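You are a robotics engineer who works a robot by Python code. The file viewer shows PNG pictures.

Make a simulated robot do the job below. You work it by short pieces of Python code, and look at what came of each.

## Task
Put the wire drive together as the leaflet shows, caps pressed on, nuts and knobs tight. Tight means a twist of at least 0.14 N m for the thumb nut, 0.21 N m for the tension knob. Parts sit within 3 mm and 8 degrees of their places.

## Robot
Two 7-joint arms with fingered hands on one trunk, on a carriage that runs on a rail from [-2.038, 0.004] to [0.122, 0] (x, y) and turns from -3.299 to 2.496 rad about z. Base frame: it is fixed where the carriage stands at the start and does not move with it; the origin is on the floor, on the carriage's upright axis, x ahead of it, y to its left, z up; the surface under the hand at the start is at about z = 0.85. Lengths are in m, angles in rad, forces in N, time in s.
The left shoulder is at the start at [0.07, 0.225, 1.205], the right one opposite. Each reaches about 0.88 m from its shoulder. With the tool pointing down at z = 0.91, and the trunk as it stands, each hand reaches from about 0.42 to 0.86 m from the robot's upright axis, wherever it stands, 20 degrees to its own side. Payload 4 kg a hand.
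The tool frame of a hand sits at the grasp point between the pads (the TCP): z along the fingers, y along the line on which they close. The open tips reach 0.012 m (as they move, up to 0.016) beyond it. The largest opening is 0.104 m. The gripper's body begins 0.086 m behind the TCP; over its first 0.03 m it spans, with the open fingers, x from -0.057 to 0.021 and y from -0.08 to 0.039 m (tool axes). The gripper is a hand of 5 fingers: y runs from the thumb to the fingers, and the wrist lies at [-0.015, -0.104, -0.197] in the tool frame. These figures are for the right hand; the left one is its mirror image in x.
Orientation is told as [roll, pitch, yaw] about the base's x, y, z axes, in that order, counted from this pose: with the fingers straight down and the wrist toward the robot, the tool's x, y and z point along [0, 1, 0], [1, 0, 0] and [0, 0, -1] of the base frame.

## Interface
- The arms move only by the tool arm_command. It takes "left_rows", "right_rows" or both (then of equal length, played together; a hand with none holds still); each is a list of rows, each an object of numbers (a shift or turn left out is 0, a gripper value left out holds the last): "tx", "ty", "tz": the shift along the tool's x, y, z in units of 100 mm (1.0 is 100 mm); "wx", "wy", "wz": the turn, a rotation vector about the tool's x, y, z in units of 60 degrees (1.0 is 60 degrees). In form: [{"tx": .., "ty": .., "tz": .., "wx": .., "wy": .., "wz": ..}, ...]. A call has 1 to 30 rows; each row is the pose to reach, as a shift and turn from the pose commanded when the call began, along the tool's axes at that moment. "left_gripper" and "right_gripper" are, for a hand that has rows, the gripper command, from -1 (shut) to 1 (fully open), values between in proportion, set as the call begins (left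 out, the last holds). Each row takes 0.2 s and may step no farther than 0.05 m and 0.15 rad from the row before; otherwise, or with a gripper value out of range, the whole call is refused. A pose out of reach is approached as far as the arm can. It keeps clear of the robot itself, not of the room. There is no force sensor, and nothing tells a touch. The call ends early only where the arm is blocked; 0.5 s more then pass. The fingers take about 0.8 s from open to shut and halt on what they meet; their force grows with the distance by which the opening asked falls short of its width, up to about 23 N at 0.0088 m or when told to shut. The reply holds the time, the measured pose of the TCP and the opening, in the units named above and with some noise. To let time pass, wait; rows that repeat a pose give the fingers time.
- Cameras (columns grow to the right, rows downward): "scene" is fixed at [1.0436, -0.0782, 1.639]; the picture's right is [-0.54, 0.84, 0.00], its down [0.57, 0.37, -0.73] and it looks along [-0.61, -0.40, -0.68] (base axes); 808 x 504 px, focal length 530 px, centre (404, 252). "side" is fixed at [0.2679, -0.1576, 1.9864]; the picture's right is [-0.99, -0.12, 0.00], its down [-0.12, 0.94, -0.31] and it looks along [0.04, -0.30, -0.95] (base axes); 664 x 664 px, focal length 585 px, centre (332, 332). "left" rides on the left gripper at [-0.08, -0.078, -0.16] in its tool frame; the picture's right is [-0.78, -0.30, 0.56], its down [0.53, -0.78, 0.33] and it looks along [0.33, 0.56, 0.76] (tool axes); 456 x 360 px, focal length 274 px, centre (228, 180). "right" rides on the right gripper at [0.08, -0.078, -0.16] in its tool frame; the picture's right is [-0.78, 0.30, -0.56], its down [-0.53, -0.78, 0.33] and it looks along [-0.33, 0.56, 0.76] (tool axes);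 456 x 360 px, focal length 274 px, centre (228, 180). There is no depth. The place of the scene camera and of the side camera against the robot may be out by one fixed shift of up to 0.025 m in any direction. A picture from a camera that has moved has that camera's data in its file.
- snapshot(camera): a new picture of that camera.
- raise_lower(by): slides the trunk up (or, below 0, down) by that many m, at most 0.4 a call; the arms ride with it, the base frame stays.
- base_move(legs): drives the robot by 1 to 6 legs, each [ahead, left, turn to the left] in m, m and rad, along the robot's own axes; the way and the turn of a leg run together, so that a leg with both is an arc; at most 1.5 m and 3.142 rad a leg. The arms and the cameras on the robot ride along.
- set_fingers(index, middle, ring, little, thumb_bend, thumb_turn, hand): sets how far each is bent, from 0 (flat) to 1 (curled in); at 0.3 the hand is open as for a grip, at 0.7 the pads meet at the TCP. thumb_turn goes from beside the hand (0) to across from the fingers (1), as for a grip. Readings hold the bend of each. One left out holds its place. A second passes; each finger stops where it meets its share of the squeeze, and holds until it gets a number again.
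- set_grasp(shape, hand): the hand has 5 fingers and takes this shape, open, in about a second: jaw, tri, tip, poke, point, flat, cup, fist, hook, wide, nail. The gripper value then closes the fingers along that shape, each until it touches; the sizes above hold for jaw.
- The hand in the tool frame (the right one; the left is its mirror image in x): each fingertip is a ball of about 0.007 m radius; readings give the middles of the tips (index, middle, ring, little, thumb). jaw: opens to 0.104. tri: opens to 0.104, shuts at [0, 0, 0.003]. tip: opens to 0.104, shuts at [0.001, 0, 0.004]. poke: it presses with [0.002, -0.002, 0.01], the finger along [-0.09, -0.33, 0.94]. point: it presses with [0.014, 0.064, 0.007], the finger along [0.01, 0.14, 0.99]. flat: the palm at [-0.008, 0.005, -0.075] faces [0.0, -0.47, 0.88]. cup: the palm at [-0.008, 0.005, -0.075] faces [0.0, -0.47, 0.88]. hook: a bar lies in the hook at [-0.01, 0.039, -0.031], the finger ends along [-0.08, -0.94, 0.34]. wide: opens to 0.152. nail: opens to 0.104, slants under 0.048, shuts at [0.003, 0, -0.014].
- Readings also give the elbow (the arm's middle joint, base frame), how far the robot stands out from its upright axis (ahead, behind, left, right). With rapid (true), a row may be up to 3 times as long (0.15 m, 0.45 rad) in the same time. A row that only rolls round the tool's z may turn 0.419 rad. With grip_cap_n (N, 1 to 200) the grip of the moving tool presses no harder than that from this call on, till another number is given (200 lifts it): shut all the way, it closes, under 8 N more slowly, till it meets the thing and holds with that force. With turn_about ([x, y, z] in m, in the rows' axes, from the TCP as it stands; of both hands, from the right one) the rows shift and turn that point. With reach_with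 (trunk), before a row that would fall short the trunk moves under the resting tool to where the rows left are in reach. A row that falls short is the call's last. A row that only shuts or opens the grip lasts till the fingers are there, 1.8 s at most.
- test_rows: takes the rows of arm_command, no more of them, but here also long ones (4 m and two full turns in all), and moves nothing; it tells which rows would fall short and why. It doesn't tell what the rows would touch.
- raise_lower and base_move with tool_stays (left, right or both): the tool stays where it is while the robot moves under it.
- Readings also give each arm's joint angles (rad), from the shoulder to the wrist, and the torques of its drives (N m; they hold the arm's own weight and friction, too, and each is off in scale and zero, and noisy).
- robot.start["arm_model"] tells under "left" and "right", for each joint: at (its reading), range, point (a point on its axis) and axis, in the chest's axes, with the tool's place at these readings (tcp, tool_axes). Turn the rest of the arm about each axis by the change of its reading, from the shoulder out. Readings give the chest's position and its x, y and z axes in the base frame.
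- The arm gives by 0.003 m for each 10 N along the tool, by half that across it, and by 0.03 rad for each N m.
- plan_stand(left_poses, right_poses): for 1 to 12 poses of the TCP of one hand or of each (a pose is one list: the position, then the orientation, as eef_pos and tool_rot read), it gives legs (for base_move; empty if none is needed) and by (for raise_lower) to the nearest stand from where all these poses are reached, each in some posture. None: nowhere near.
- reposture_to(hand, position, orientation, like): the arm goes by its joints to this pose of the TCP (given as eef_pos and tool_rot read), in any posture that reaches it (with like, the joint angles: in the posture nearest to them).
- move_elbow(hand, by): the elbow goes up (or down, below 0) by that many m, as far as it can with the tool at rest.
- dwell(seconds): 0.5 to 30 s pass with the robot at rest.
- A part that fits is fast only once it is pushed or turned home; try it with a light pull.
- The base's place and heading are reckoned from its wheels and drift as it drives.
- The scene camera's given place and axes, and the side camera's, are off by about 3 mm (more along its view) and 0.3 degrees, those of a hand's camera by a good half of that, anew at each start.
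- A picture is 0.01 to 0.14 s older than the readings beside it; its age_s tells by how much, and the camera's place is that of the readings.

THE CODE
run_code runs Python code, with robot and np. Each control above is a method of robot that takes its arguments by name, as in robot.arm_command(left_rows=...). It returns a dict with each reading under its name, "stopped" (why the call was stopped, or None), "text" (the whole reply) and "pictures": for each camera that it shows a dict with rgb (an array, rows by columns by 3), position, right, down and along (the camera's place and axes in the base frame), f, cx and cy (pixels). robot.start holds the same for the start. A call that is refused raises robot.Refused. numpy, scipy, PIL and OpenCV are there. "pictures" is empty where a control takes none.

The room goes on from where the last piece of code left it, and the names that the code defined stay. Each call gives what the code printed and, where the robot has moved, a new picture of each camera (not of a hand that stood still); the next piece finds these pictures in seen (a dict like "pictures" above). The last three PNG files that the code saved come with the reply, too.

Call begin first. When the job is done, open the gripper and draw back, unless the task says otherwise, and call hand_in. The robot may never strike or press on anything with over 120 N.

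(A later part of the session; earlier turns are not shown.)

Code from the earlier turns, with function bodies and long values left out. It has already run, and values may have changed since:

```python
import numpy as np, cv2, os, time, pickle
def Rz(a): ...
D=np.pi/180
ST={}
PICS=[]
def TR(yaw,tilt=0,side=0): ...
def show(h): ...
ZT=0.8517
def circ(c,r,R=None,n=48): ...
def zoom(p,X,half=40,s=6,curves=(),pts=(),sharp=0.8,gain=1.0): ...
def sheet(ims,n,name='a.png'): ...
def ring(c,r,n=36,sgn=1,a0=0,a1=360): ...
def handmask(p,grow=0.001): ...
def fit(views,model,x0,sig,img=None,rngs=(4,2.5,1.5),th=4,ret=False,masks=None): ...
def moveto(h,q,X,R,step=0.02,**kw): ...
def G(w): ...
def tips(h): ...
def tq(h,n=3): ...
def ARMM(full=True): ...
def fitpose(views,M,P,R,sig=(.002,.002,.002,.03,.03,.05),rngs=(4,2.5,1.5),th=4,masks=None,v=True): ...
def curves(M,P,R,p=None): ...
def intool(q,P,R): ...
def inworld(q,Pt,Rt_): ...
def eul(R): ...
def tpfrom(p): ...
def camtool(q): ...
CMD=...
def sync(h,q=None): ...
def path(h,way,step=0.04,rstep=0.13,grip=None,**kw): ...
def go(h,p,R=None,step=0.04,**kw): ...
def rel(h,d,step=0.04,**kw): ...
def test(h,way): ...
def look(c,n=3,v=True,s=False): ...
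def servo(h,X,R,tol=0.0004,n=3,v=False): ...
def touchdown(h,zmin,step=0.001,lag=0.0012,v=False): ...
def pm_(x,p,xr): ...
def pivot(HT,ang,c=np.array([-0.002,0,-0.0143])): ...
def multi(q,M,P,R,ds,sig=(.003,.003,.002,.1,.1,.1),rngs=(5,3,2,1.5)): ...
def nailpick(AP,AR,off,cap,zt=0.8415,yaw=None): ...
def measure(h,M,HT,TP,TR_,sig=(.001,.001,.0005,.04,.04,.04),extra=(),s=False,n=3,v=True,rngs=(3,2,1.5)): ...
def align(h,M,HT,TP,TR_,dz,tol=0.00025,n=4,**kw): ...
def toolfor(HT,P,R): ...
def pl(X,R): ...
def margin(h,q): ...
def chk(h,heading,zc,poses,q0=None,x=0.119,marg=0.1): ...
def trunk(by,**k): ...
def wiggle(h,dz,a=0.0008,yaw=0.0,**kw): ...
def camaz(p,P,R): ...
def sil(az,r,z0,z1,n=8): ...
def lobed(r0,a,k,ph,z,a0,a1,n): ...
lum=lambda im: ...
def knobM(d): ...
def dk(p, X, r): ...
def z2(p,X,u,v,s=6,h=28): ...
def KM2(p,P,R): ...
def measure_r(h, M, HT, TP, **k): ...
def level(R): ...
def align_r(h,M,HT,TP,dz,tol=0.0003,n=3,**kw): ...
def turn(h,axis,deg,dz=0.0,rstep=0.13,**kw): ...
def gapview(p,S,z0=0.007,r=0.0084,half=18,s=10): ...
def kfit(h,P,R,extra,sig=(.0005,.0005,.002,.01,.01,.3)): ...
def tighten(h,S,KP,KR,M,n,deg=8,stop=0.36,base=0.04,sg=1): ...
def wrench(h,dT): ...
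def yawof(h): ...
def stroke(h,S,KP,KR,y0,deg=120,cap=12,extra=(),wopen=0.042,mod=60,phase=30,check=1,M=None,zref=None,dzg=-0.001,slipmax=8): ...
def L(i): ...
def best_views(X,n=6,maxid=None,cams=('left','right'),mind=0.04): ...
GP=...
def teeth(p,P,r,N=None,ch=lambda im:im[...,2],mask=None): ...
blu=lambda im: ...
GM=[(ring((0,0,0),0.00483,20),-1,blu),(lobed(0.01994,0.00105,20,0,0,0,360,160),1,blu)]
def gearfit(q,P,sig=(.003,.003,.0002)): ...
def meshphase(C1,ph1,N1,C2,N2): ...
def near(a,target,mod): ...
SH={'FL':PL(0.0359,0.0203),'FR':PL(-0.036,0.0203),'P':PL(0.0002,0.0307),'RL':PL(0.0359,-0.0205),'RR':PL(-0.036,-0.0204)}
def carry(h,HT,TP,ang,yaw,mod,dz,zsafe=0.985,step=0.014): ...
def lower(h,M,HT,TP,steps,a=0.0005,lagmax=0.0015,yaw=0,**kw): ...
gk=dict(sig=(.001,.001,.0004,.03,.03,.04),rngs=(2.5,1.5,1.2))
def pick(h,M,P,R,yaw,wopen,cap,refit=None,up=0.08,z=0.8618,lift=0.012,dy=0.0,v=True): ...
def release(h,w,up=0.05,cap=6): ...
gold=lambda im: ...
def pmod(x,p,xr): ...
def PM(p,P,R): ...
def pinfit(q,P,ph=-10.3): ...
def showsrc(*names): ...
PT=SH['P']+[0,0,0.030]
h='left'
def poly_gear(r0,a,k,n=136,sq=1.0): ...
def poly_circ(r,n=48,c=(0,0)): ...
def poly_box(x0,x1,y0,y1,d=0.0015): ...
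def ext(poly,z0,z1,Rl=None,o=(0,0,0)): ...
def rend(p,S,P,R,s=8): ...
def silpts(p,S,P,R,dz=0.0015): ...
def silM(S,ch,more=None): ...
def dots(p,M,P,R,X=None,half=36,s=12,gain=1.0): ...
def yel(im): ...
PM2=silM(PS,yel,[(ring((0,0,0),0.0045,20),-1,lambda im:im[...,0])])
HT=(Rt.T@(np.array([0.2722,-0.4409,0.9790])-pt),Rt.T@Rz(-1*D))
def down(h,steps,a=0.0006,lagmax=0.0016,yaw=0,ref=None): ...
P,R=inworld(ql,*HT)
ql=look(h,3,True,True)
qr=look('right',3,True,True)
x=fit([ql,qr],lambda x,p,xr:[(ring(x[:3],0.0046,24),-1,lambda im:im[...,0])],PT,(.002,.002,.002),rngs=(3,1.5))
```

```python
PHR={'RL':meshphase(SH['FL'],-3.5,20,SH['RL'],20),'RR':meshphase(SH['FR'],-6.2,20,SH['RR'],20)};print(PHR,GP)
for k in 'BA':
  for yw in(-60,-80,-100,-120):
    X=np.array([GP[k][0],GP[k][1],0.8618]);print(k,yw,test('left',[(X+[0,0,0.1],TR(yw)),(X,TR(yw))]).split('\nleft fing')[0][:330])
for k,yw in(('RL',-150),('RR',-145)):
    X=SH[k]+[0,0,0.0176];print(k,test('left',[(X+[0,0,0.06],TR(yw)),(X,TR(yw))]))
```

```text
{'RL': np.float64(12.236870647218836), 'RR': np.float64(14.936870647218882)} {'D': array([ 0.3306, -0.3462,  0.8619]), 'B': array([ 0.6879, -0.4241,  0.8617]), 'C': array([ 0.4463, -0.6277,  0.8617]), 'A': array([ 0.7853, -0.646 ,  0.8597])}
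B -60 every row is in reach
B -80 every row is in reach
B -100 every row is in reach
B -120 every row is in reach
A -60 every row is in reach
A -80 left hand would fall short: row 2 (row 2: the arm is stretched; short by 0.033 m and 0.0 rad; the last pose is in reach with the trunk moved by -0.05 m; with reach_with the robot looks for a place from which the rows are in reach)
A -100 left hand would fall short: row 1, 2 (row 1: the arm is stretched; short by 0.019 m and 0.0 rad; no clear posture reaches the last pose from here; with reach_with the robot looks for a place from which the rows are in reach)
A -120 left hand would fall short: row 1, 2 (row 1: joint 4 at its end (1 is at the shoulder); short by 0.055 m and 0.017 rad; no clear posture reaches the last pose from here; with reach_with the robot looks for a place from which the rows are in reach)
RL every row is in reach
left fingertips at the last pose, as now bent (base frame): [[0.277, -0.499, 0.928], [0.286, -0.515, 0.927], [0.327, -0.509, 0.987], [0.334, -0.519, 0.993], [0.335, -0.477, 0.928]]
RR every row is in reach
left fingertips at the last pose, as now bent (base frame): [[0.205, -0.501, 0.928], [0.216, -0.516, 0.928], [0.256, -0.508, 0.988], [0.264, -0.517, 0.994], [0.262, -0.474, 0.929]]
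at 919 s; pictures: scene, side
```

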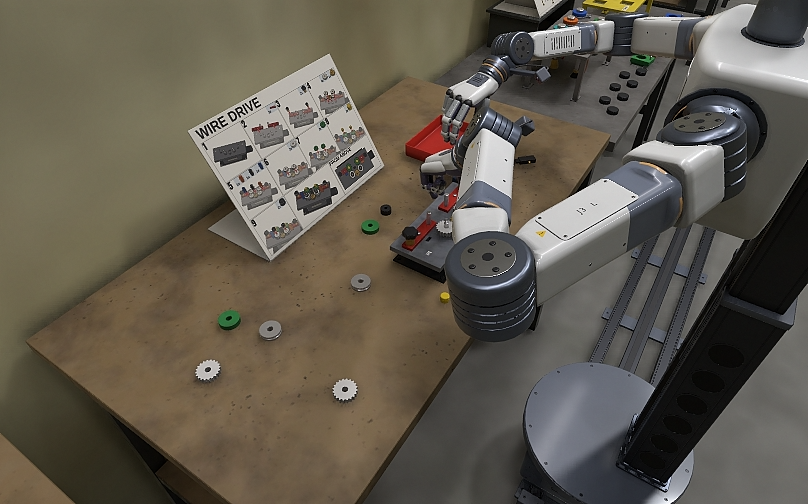

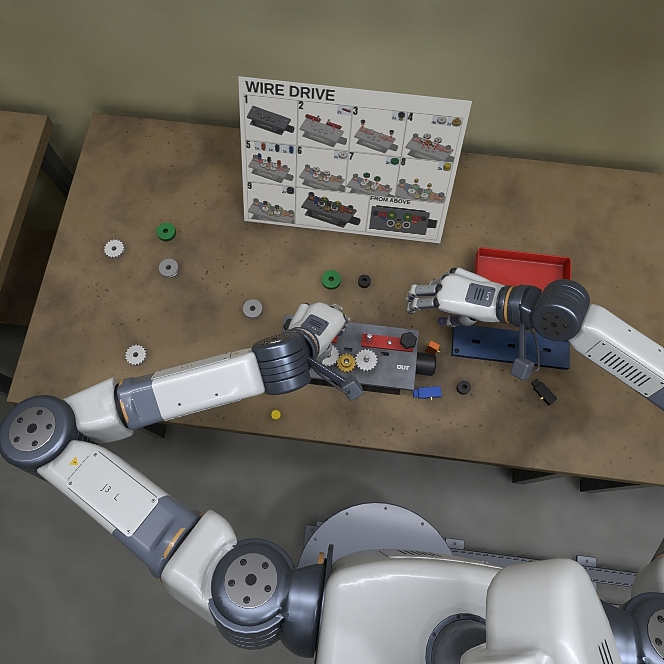

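```python
go(h,(0.5,-0.44,1.0),TR(-105))
q,P2,R2,HT=pick('left',GM,GP['B'],Rz(-6.6*D),-100,0.048,6,refit=gearfit)
sheet([zoom(q,P2,50,7,curves=curves(GM,P2,R2))],1)
```

```text
look left (10, 0) TCP [ 688.  -424.5  862.5] -cmd mm [ 0.  -0.4  1. ] mrad [ 0.1 -3.2  3.4] w 0.0467
look left (10, 0) TCP [ 687.9 -424.4  862.2] -cmd mm [ 0.1 -0.8  1.4] mrad [-1.  -4.1  4. ] w 0.0468
[[-8.9, 21.3, 4.0], [8.3, 22.2, 4.2], [-0.1, -26.1, 2.7]] 0.0331
multi n 70 med 0.13 [ 0.6882 -0.4234  0.8619] [ 0.2 -0.  -6.6]
multi n 73 med 0.12 [ 0.6881 -0.4232  0.8738] [ 0.2 -0.7 -5.9]
in tool [-0.  -0.8 -0.2] tilt [-0.8 -0.1] [[-8.1, 22.6, 3.7], [8.3, 22.2, 4.2], [-0.1, -26.1, 2.7]] 0.0331
at 928 s; pictures: scene, left, side, a.png
```

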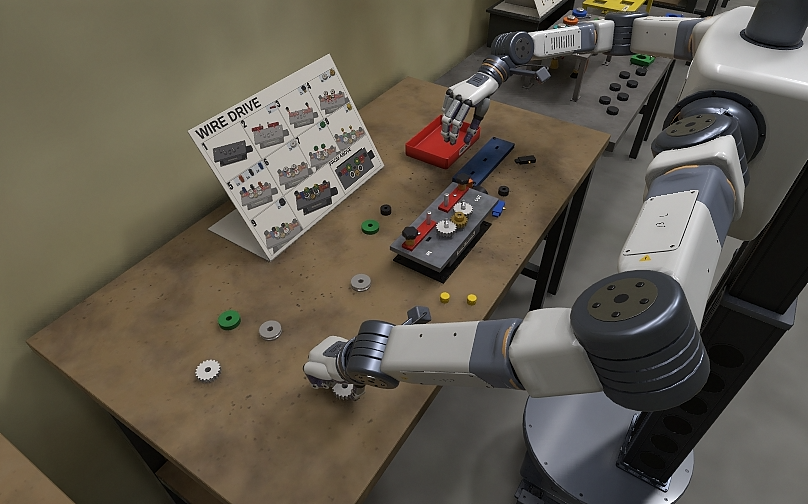

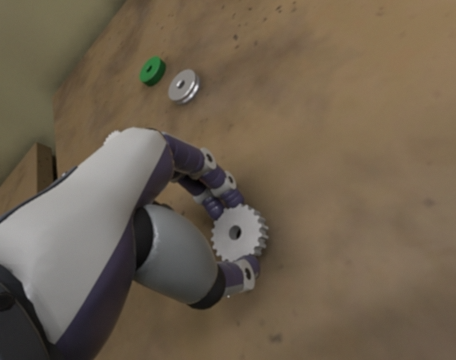

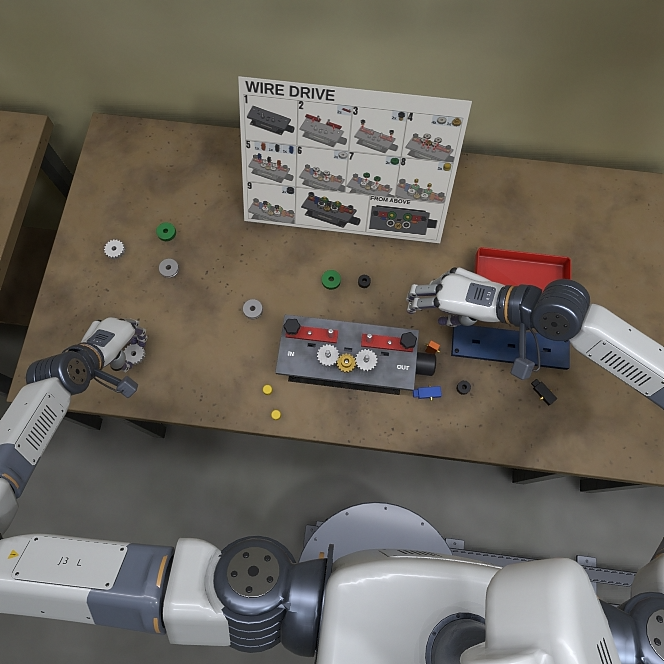

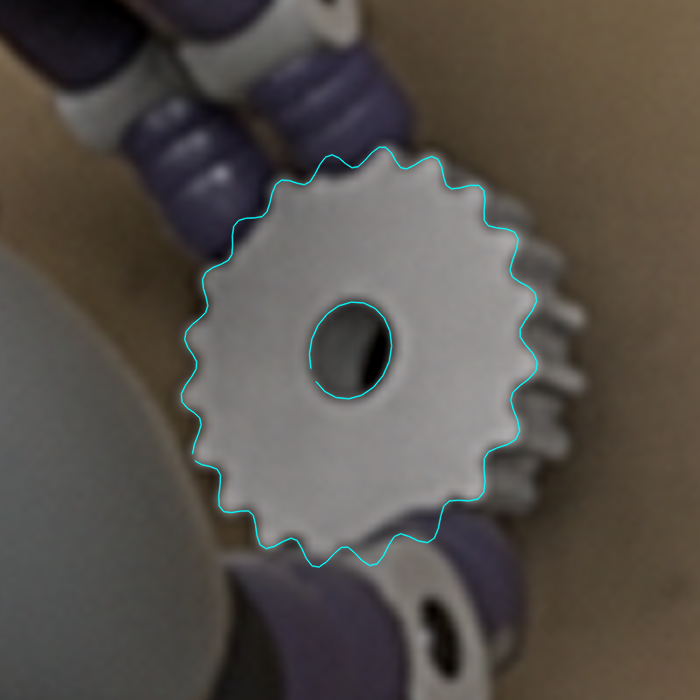

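```python
GT=SH['RL']+[0,0,0.0176]
Rp=carry(h,HT,GT,PHR['RL'],-150,18,0.037,zsafe=0.99)
q,P,R,HT=align(h,GM,HT,GT,Rp,0.034,tol=0.0004,n=3,extra=('right',),**gk);print(yawof(h))
qr=L(len(PICS)-1)
pin=[circ(SH['RL']+[0,0,z],0.0044) for z in(0.0076,0.0365)]
sheet([zoom(p,P-[0,0,0.015],50,8,curves=curves(GM,P,R)+[(c,1) for c in pin]) for p in(q,qr)],2)
```

```text
part-target mm [ 0.33 -0.42 39.49] deg [ 1.   1.  -0.9] | slip [ 0.2  0.1 -0.1] | tcp-cmd [0. 0. 0.] n 181 med 0.10 (23, 94)
part-target mm [ 0.24  1.37 34.5 ] deg [-0.2  0.  -0.1] | slip [ 0.2  0.1 -0.4] | tcp-cmd [0. 0. 0.] n 190 med 0.12 (21, 91)
part-target mm [ 0.31 -0.33 34.15] deg [-0.1  0.  -0. ] | slip [ 0.2  0.1 -0.3] | tcp-cmd [0. 0. 0.] n 191 med 0.12 (21, 90)
part-target mm [ 0.27 -0.11 34.16] deg [ 0.   0.  -0.1] | slip [ 0.2  0.1 -0.4] | tcp-cmd [0. 0. 0.] n 191 med 0.11 (20, 91)
-152.77089894160605
at 939 s; pictures: scene, left, side, a.png
```

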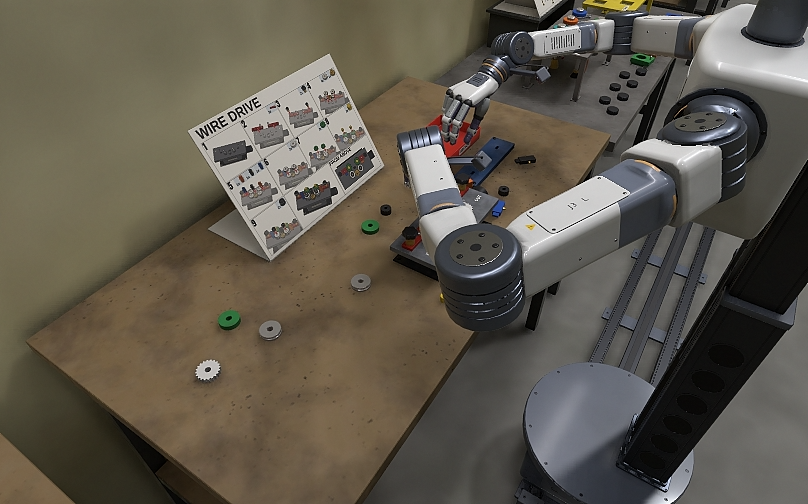

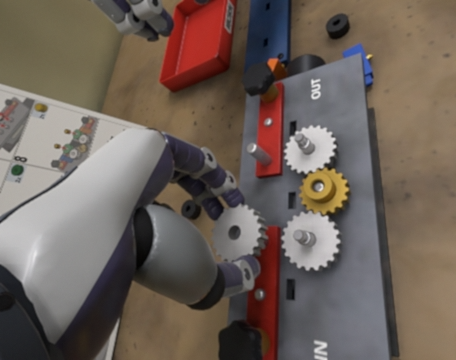

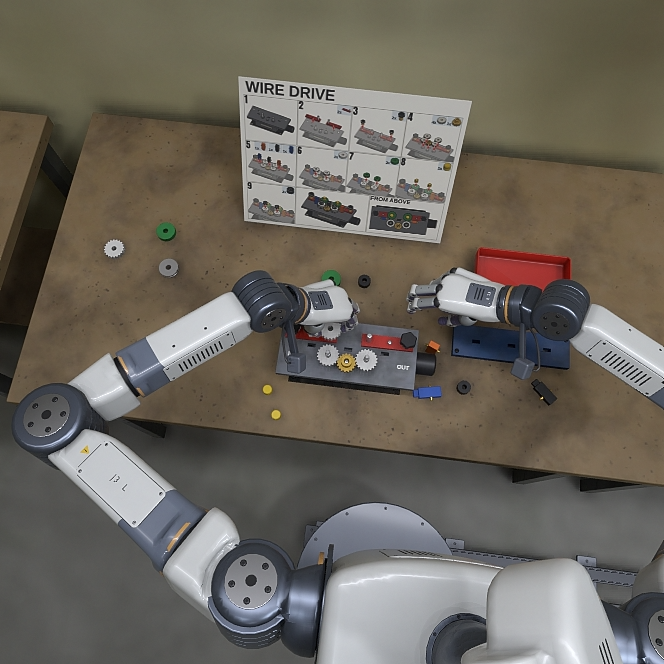

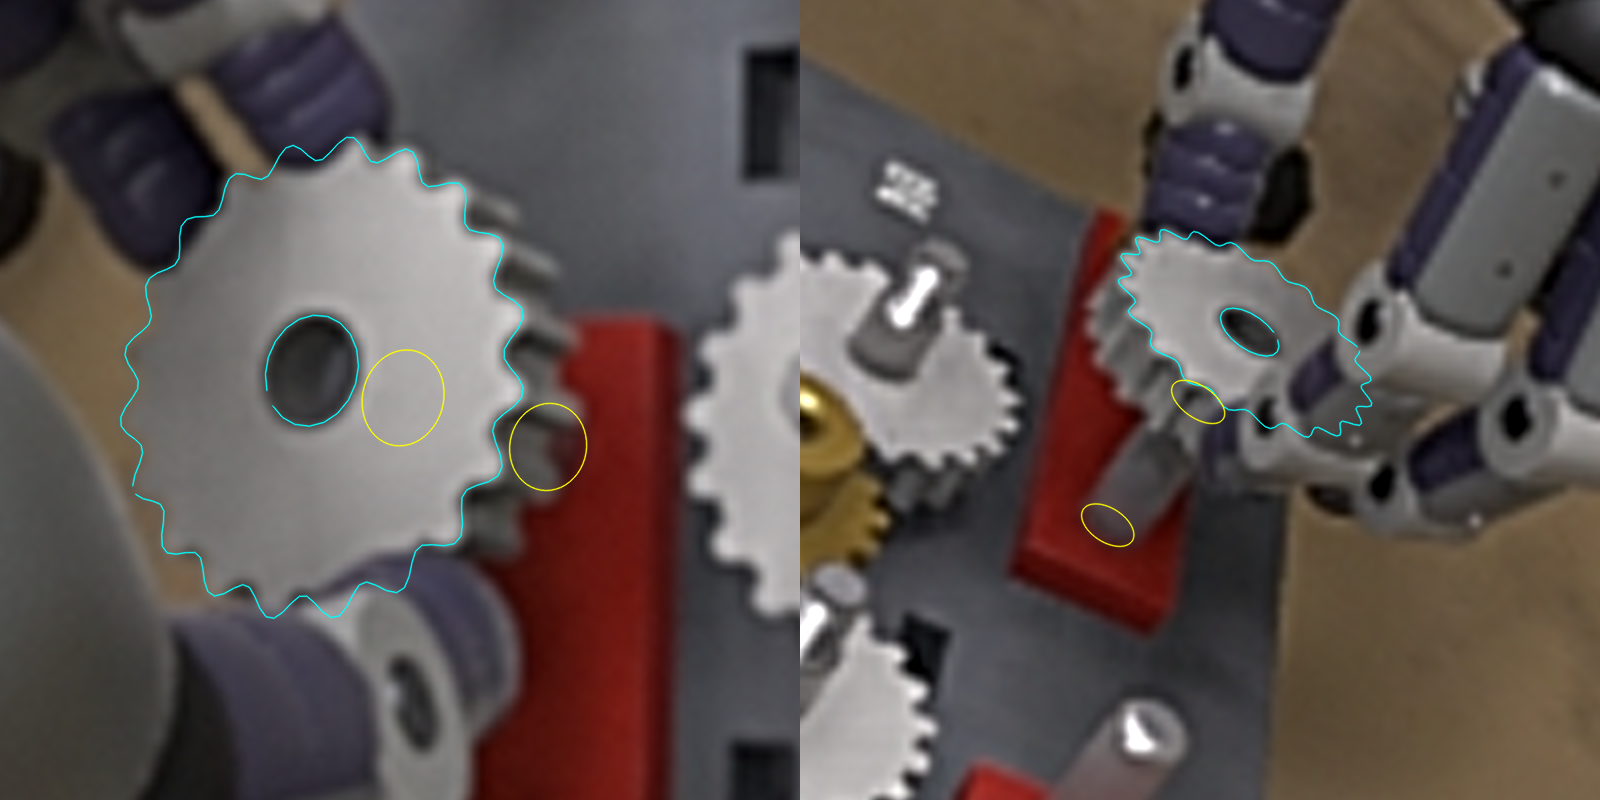

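```python
rel(h,[-0.0002,0,0])
q,P,R,HT=lower(h,GM,HT,GT,[-0.004,0.005,0.006,0.006,0.005,0.004,0.003,0.0015],lagmax=0.0018,extra=('right',),**gk)
qr=L(len(PICS)-1)
sheet([zoom(p,P,50,8,curves=curves(GM,P,R)) for p in(q,qr)],2)
```

```text
part-target mm [-0.42 -0.58 29.44] tilt [0.2 0.1] turn -60.0 | in tool [ 0.2 -0.6 -0.4] | tcp-cmd [-0.4 -0.3 -0.6] n 187 med 0.11 (19, 89)
part-target mm [-0.5  -0.65 24.7 ] tilt [ 0.3 -0.7] turn -60.1 | in tool [ 0.1 -0.8 -0.5] | tcp-cmd [-0.6 -0.6 -0.4] n 191 med 0.12 (18, 88)
part-target mm [-0.69 -0.22 18.87] tilt [0.3 1. ] turn -60.9 | in tool [ 0.3 -0.7 -0.9] | tcp-cmd [-0.8 -0.  -0.6] n 188 med 0.15 (19, 85)
part-target mm [-0.19 -0.68 13.22] tilt [ 0.  -0.2] turn -60.4 | in tool [ 0.2 -0.9 -0.6] | tcp-cmd [-0.4 -0.6  0. ] n 180 med 0.12 (18, 86)
part-target mm [-0.5  -0.51  8.87] tilt [-0.   0.2] turn -60.5 | in tool [ 0.2 -0.8 -0.8] | tcp-cmd [-0.7 -0.4  0.5] n 167 med 0.12 (17, 86)
part-target mm [-0.56 -0.22  3.74] tilt [ 0.3 -0.3] turn -60.7 | in tool [ 0.2 -0.8 -0.5] | tcp-cmd [-0.7 -0.1 -0.3] n 161 med 0.14 (14, 87)
part-target mm [-0.19 -0.75  1.52] tilt [0.3 0.4] turn -60.5 | in tool [ 0.2 -0.7 -0.6] | tcp-cmd [-0.2 -0.6  0.4] n 163 med 0.15 (13, 87)
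part-target mm [-0.47 -0.65  0.69] tilt [0.4 0.3] turn -60.9 | in tool [ 0.3 -0.6 -0.5] | tcp-cmd [-0.5 -0.3  1.1] n 157 med 0.14 (14, 87)
at 949 s; pictures: scene, left, side, a.png
```

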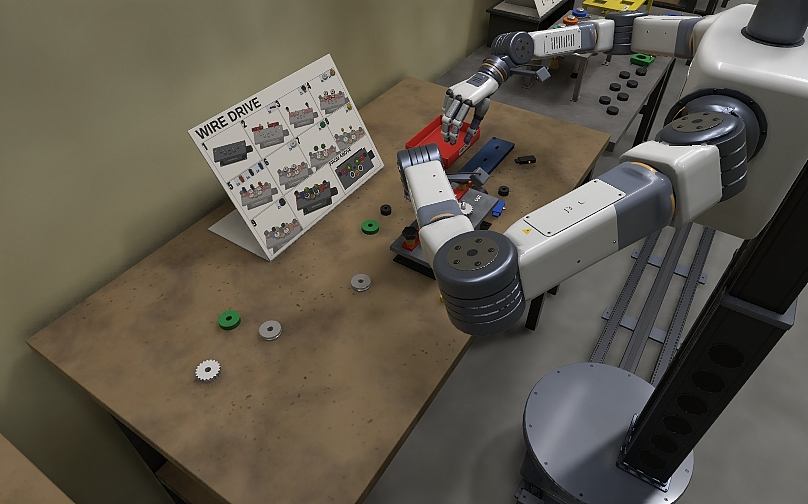

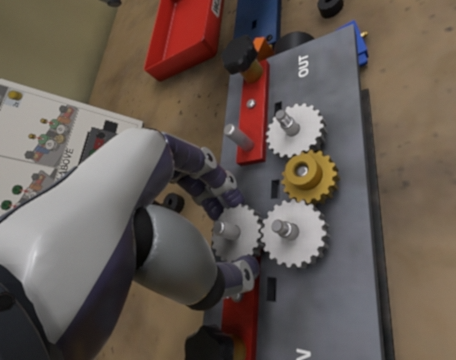

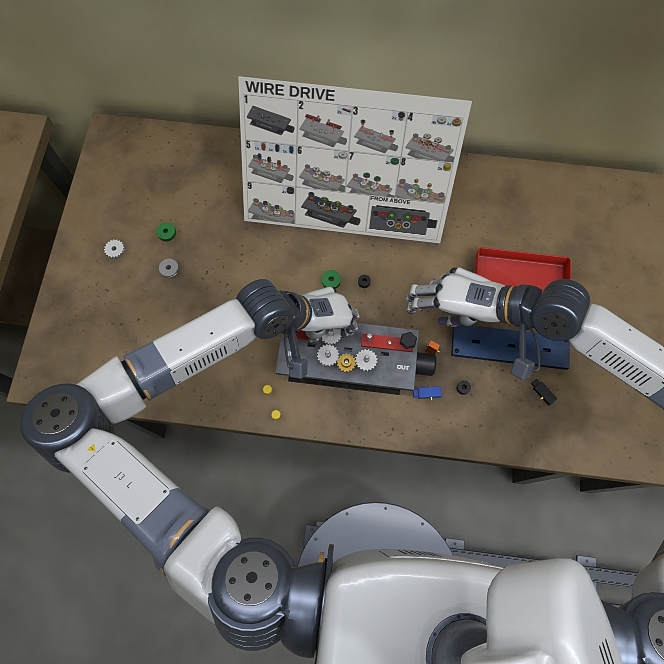

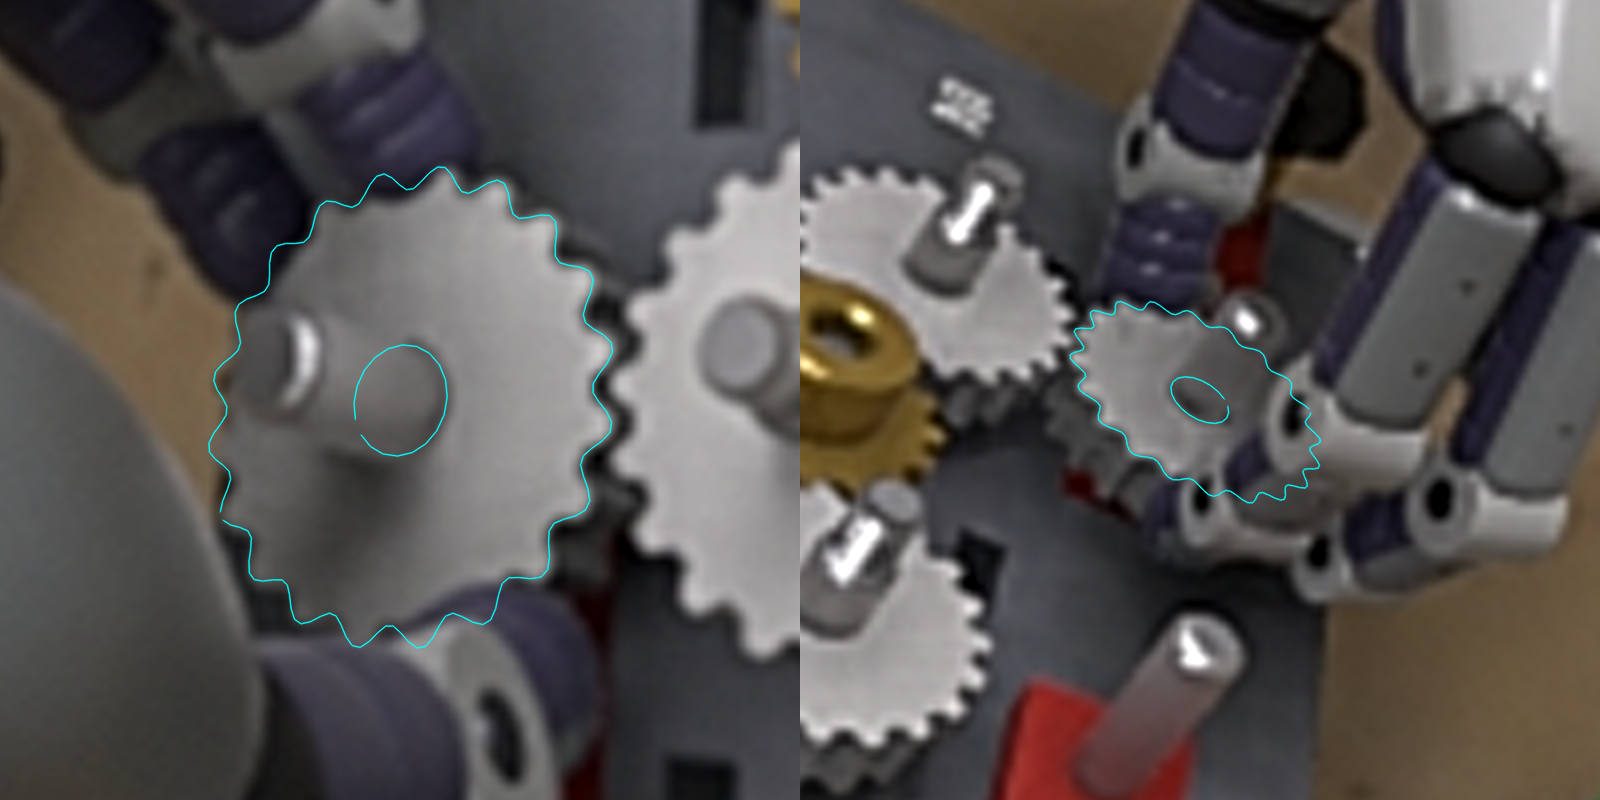

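```python
release(h,0.046,0.07)
go('right',(0.10,-0.52,1.03),TR(-12,-24))
q=look(h,2,True,True)
Pg,Rg=fitpose([q,look('right',2,False,True)],GM,GT,Rp,**gk);print(np.round((Pg-GT)*1e3,1),eul(Rg))
GP['A'][2]=ZT+0.010
X=np.array([GP['A'][0],GP['A'][1],0.8618])
go(h,(0.55,-0.52,1.0),TR(-90))
print(test(h,[(X+[0,0,0.08],TR(-55)),(X-[0,0,0.002],TR(-55))]))
```

```text
look left (31, 108) TCP [ 306.2 -491.6  999.8] -cmd mm [-0.9  0.3 -0.7] mrad [6.6 2.9 0. ] w 0.0461
 fit n 318 med px 0.10 d mm [-0.34 -0.6   0.49] deg [-0.1 -0.3 -0.5] sd [0.03 0.03 0.05] [0.2 0.2 0.1]
[-0.3 -0.6  0.5] [  0.2  -0.3 -60.3]
every row is in reach
left fingertips at the last pose, as now bent (base frame): [[0.796, -0.675, 0.858], [0.811, -0.665, 0.858], [0.802, -0.625, 0.917], [0.811, -0.618, 0.924], [0.767, -0.621, 0.859]]
at 957 s; pictures: scene, right, left, side
```

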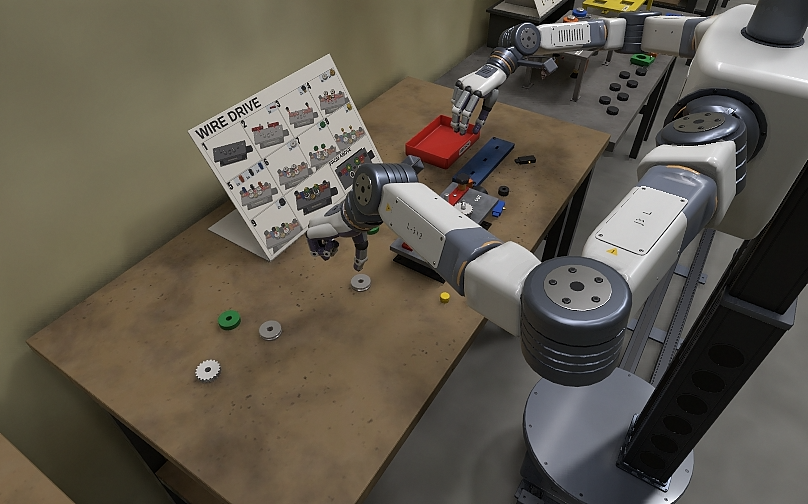

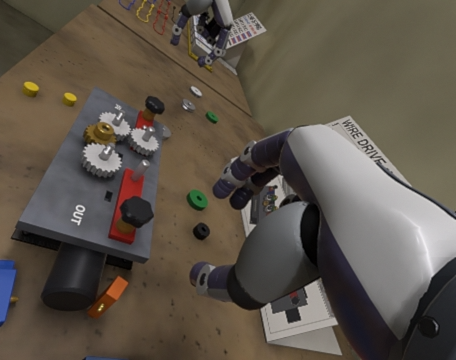

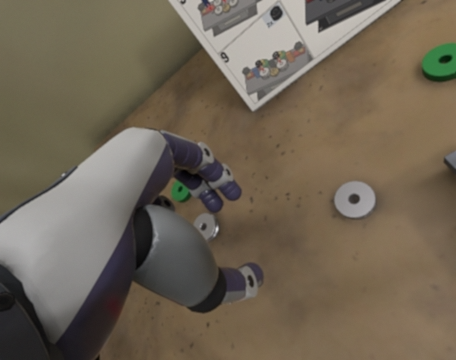

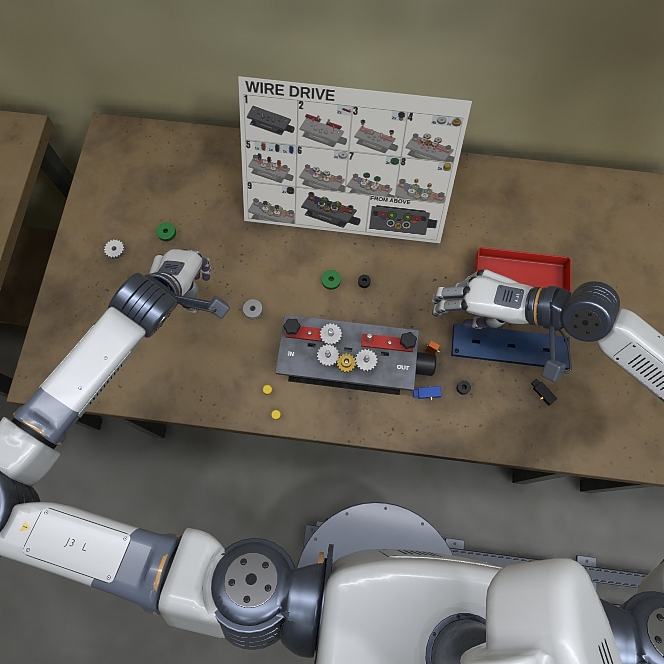

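```python
go(h,X+[0,0,0.08],TR(-52),grip=G(0.048));go(h,X+[0,0,0.035],TR(-52),0.015)
q=look(h,3,True,False);show(h)
Pg,Rg=gearfit(q,GP['A'],sig=(.006,.006,.0002));print(Pg,eul(Rg),fit.info['n'],fit.info['med'])
sheet([zoom(q,Pg,50,7,curves=curves(GM,Pg,Rg))],1)
```

```text
look left (4, 0) TCP [ 784.3 -646.1  898.9] -cmd mm [-1.  -0.1  2.1] mrad [1.6 0.3 0.1] w 0.0477
left [ 0.7838 -0.6457  0.8997] [  0.    0.1 -51.9] w 0.0477 q [1.171, 0.962, -1.33, 0.639, 1.22, -0.738, 0.478] elbow [0.6097, -0.2677, 1.1725]
[ 0.785  -0.6455  0.8618] [-0.  -0.  -3.6] 142 0.07642973109749693
at 960 s; pictures: scene, left, side, a.png
```

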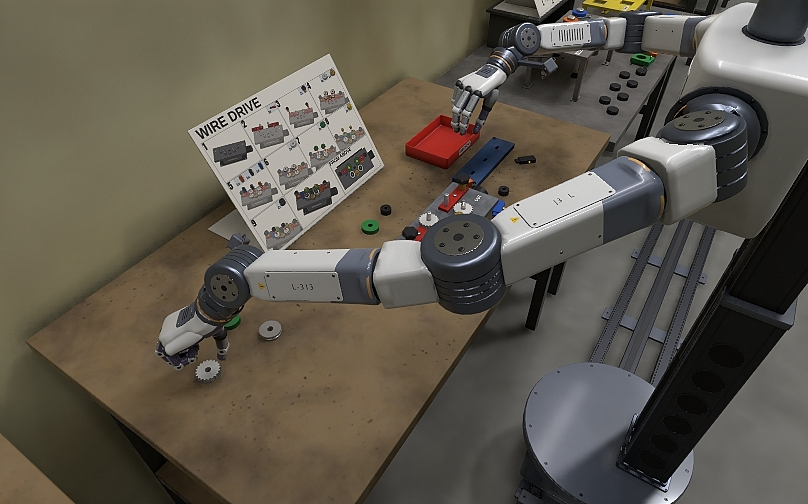

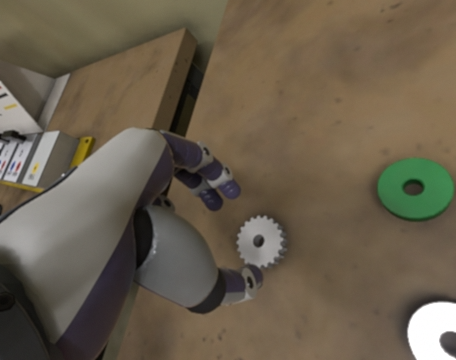

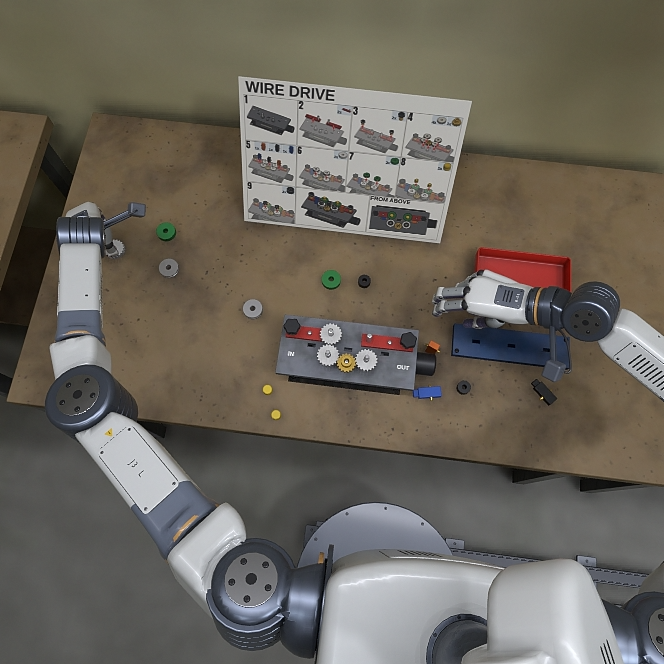

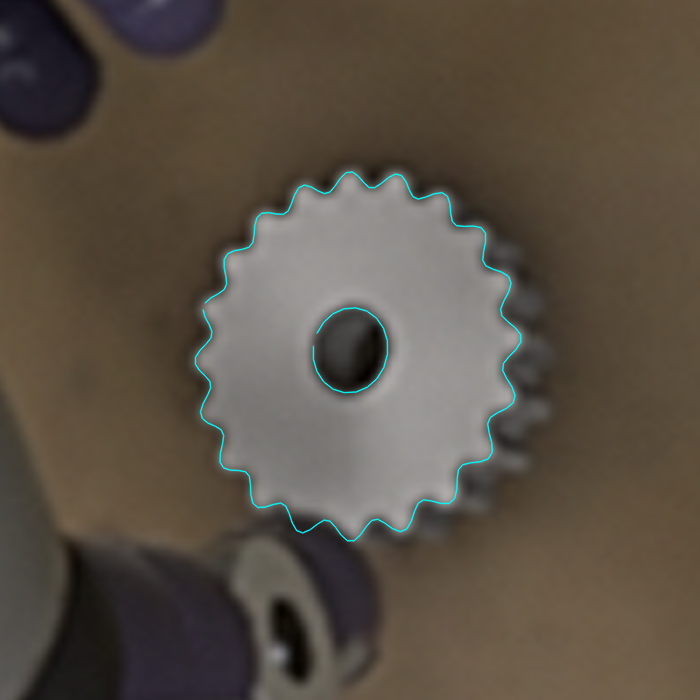

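```python
q,P2,R2,HT=pick('left',GM,Pg,Rg,-52,0.048,6,refit=gearfit,up=0.04)
show(h)
sheet([zoom(q,P2,50,7,curves=curves(GM,P2,R2))],1)
```

```text
look left (4, 0) TCP [ 786.5 -644.7  862.4] -cmd mm [1.4 0.8 0.9] mrad [2.2 0.2 0.3] w 0.0477
look left (4, 0) TCP [ 785.1 -645.3  861.9] -cmd mm [1.4 1.  1. ] mrad [ 0.7 -0.1  0.3] w 0.0475
[[-8.5, 21.1, 4.2], [8.5, 20.8, 3.7], [0.1, -26.8, 3.2]] 0.0325
multi n 73 med 0.16 [ 0.7834 -0.6441  0.8617] [ 0.2  0.6 -2.4]
multi n 74 med 0.19 [ 0.7843 -0.6446  0.8718] [ 0.3  1.5 -3.3]
in tool [-0.1 -1.2  0.2] tilt [ 1.5 -0.4] [[-8.5, 21.1, 4.2], [8.5, 20.8, 3.7], [-0.2, -26.1, 3.1]] 0.0322
left [ 0.7852 -0.6438  0.8733] [  0.1   0.1 -51.9] w 0.0322 q [1.122, 0.911, -1.297, 0.553, 1.236, -0.689, 0.433] elbow [0.5976, -0.277, 1.1556]
at 966 s; pictures: scene, left, side, a.png
```

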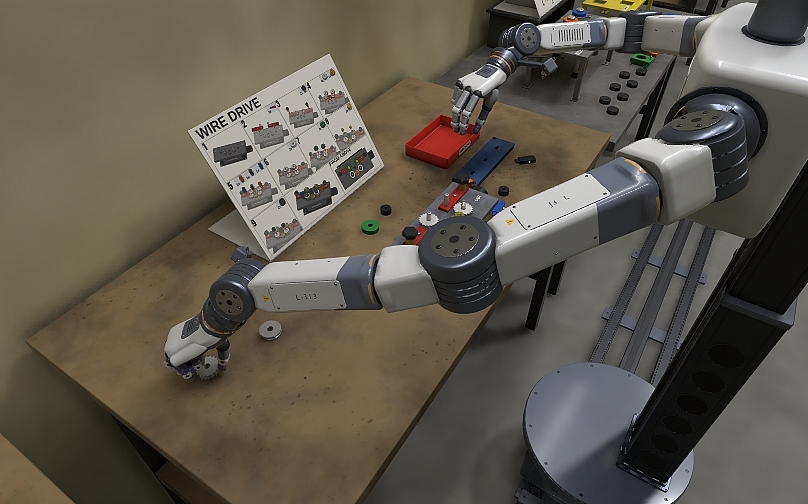

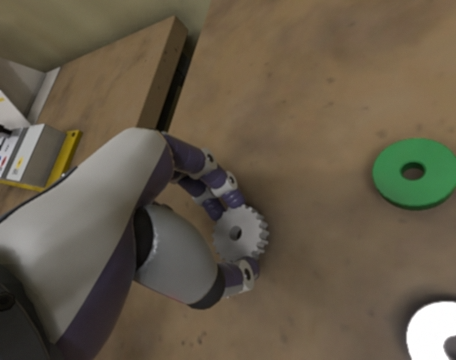

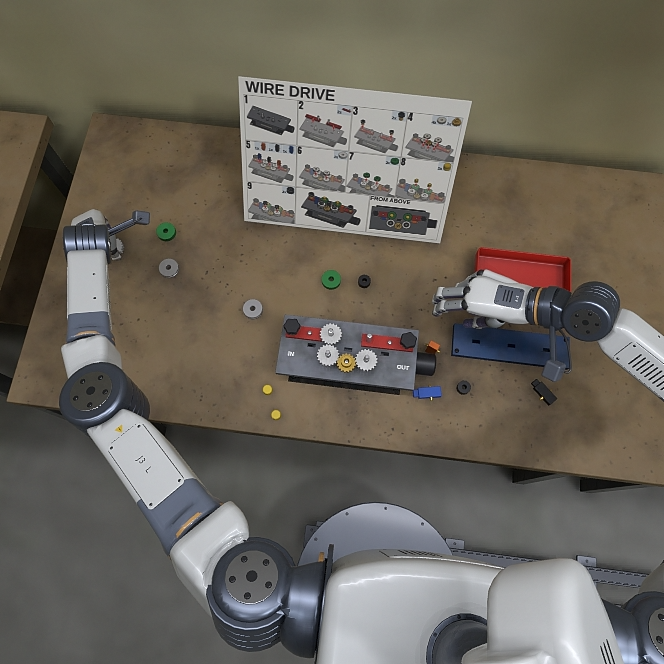

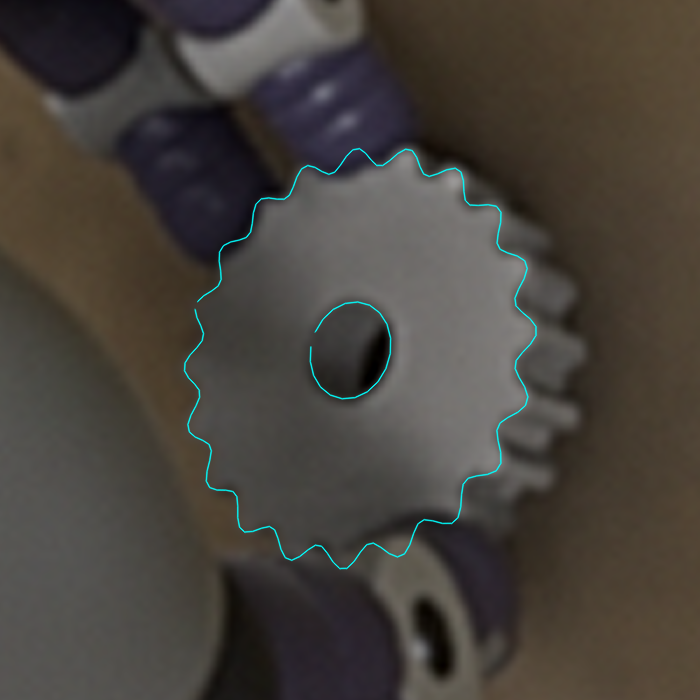

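```python
p_,R_=CMD[h]
path(h,[(p_+[0,0,0.008],R_,0.004),(p_+[-0.005,0.005,0.05],R_,0.012),([0.6,-0.52,0.985],TR(-80),0.014)],rstep=0.09)
GT=SH['RR']+[0,0,0.0176]
Rp=carry(h,HT,GT,PHR['RR'],-145,18,0.037,zsafe=0.99)
q,P,R,HT=align(h,GM,HT,GT,Rp,0.034,tol=0.0004,n=3,extra=('right',),**gk);print(yawof(h))
qr=L(len(PICS)-1)
pin=[circ(SH['RR']+[0,0,z],0.0044) for z in(0.0076,0.0365)]
sheet([zoom(p,P-[0,0,0.015],50,8,curves=curves(GM,P,R)+[(c,1) for c in pin]) for p in(q,qr)],2)
```

```text
part-target mm [-0.11 -0.64 36.81] deg [-0.7  0.1  0.2] | slip [-0.  -0.6 -0.5] | tcp-cmd [0. 0. 0.] n 208 med 0.15 (19, 63)
part-target mm [ 0.1   0.11 34.13] deg [-0.   0.   0.2] | slip [-0.1 -0.6 -0.5] | tcp-cmd [0. 0. 0.] n 207 med 0.14 (19, 63)
-141.79706460029752
at 979 s; pictures: scene, left, side, a.png
```

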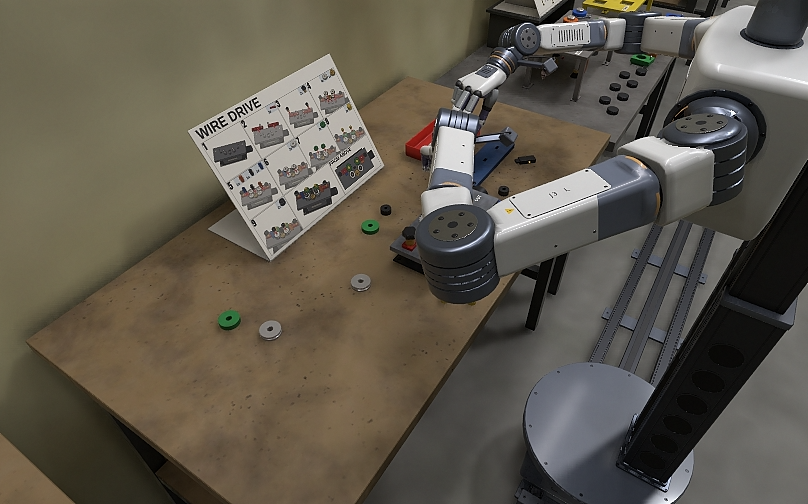

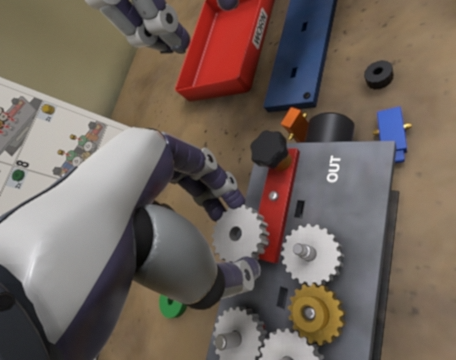

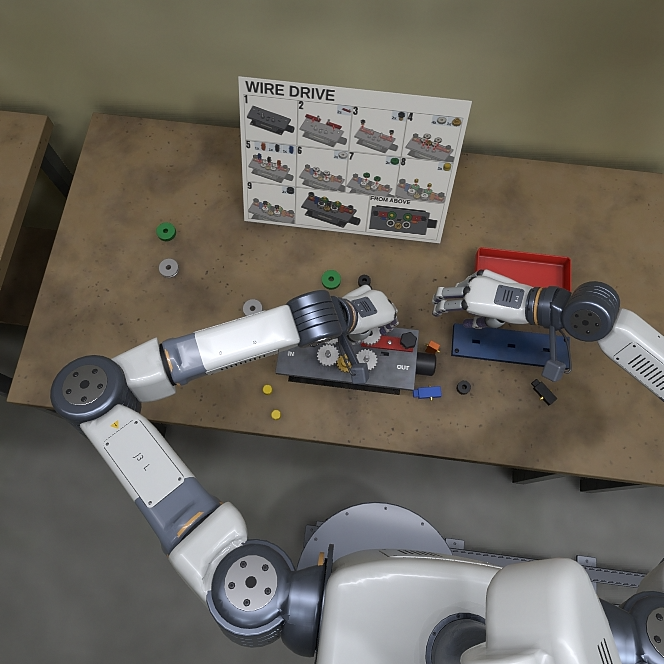

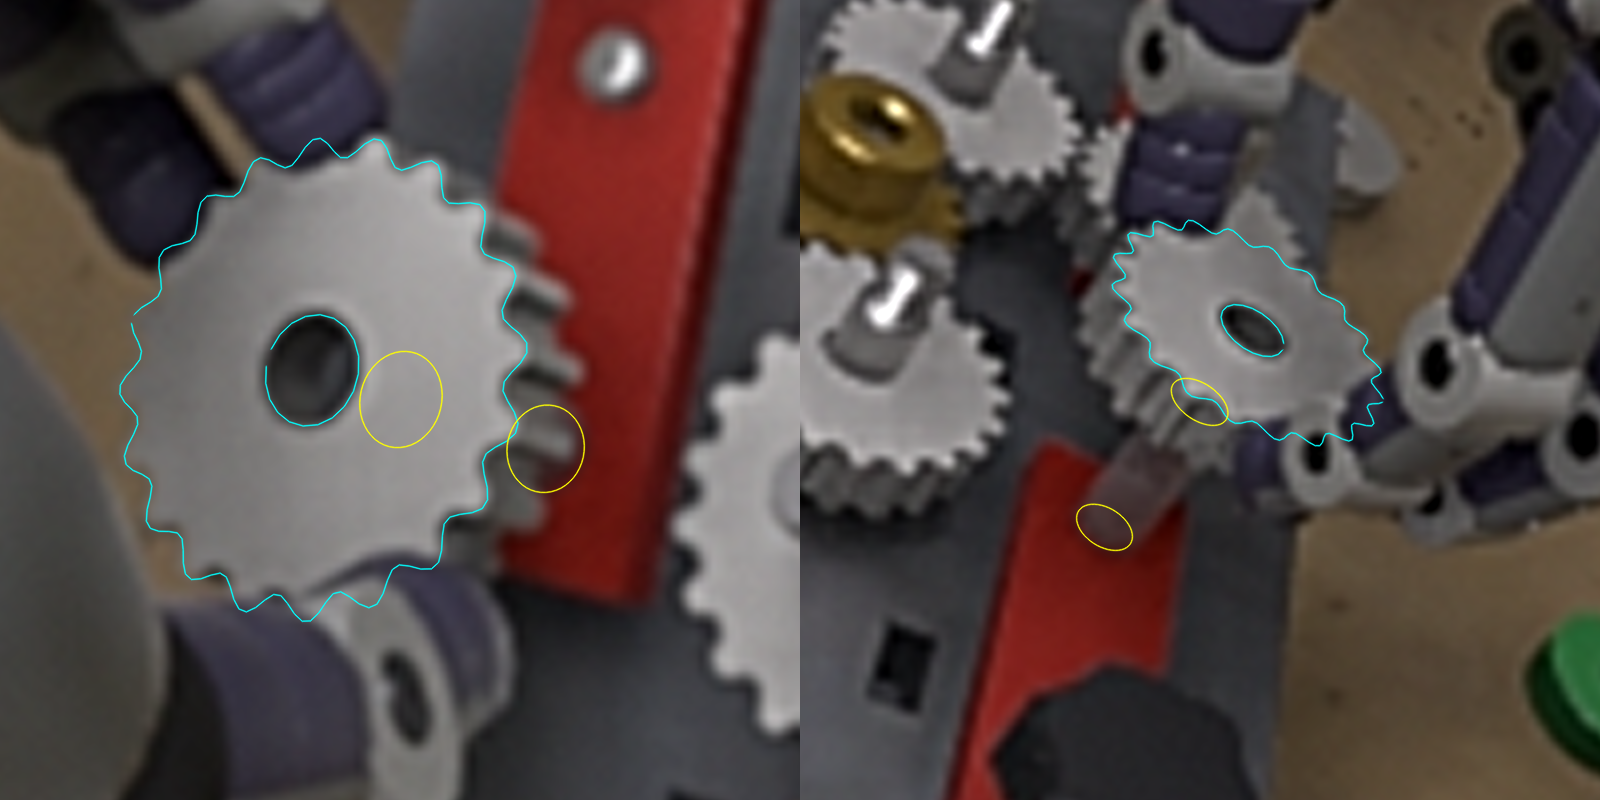

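```python
rel(h,[0,-0.0002,0])
q,P,R,HT=lower(h,GM,HT,GT,[-0.004,0.005,0.006,0.006,0.005,0.004,0.003,0.0015],lagmax=0.0018,extra=('right',),**gk)
qr=L(len(PICS)-1)
sheet([zoom(p,P,50,8,curves=curves(GM,P,R)) for p in(q,qr)],2)
```

```text
part-target mm [-0.01 -0.   29.71] tilt [0.4 0.1] turn -92.9 | in tool [-0.1 -1.7 -0.2] | tcp-cmd [-0.1  0.2 -0.3] n 209 med 0.15 (20, 61)
part-target mm [-0.19 -0.04 25.31] tilt [0.2 0.1] turn -92.8 | in tool [-0.2 -1.7 -0.1] | tcp-cmd [-0.2  0.1  0.4] n 218 med 0.15 (18, 60)
part-target mm [ 0.09 -0.59 19.64] tilt [0.6 0.4] turn -92.8 | in tool [-0.4 -1.6 -0.4] | tcp-cmd [ 0.2 -0.5  0.4] n 202 med 0.13 (16, 62)
part-target mm [ 0.21 -0.28 13.44] tilt [ 0.1 -0.2] turn -92.6 | in tool [-0.4 -1.7 -0.2] | tcp-cmd [ 0.4 -0.3  0.4] n 201 med 0.13 (13, 59)
part-target mm [ 0.33 -0.37  8.15] tilt [-0.6 -1.6] turn -94.0 | in tool [ 0.1 -1.7 -0.3] | tcp-cmd [ 0.2  0.  -0. ] n 202 med 0.15 (13, 60)
part-target mm [ 0.23 -0.23  4.49] tilt [ 0.3 -0.9] turn -94.0 | in tool [-0.  -1.6 -0.1] | tcp-cmd [0.2 0.1 0.6] n 192 med 0.14 (13, 59)
part-target mm [-0.31 -0.56  1.04] tilt [ 0.5 -0.5] turn -92.8 | in tool [-0.3 -1.6  0.1] | tcp-cmd [-0.2 -0.5  0.4] n 178 med 0.14 (13, 55)
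part-target mm [-0.   -0.37  0.32] tilt [ 0.  -0.7] turn -93.5 | in tool [-0.1 -1.4 -0.2] | tcp-cmd [ 0.2 -0.   0.8] n 175 med 0.15 (14, 51)
at 990 s; pictures: scene, left, side, a.png
```

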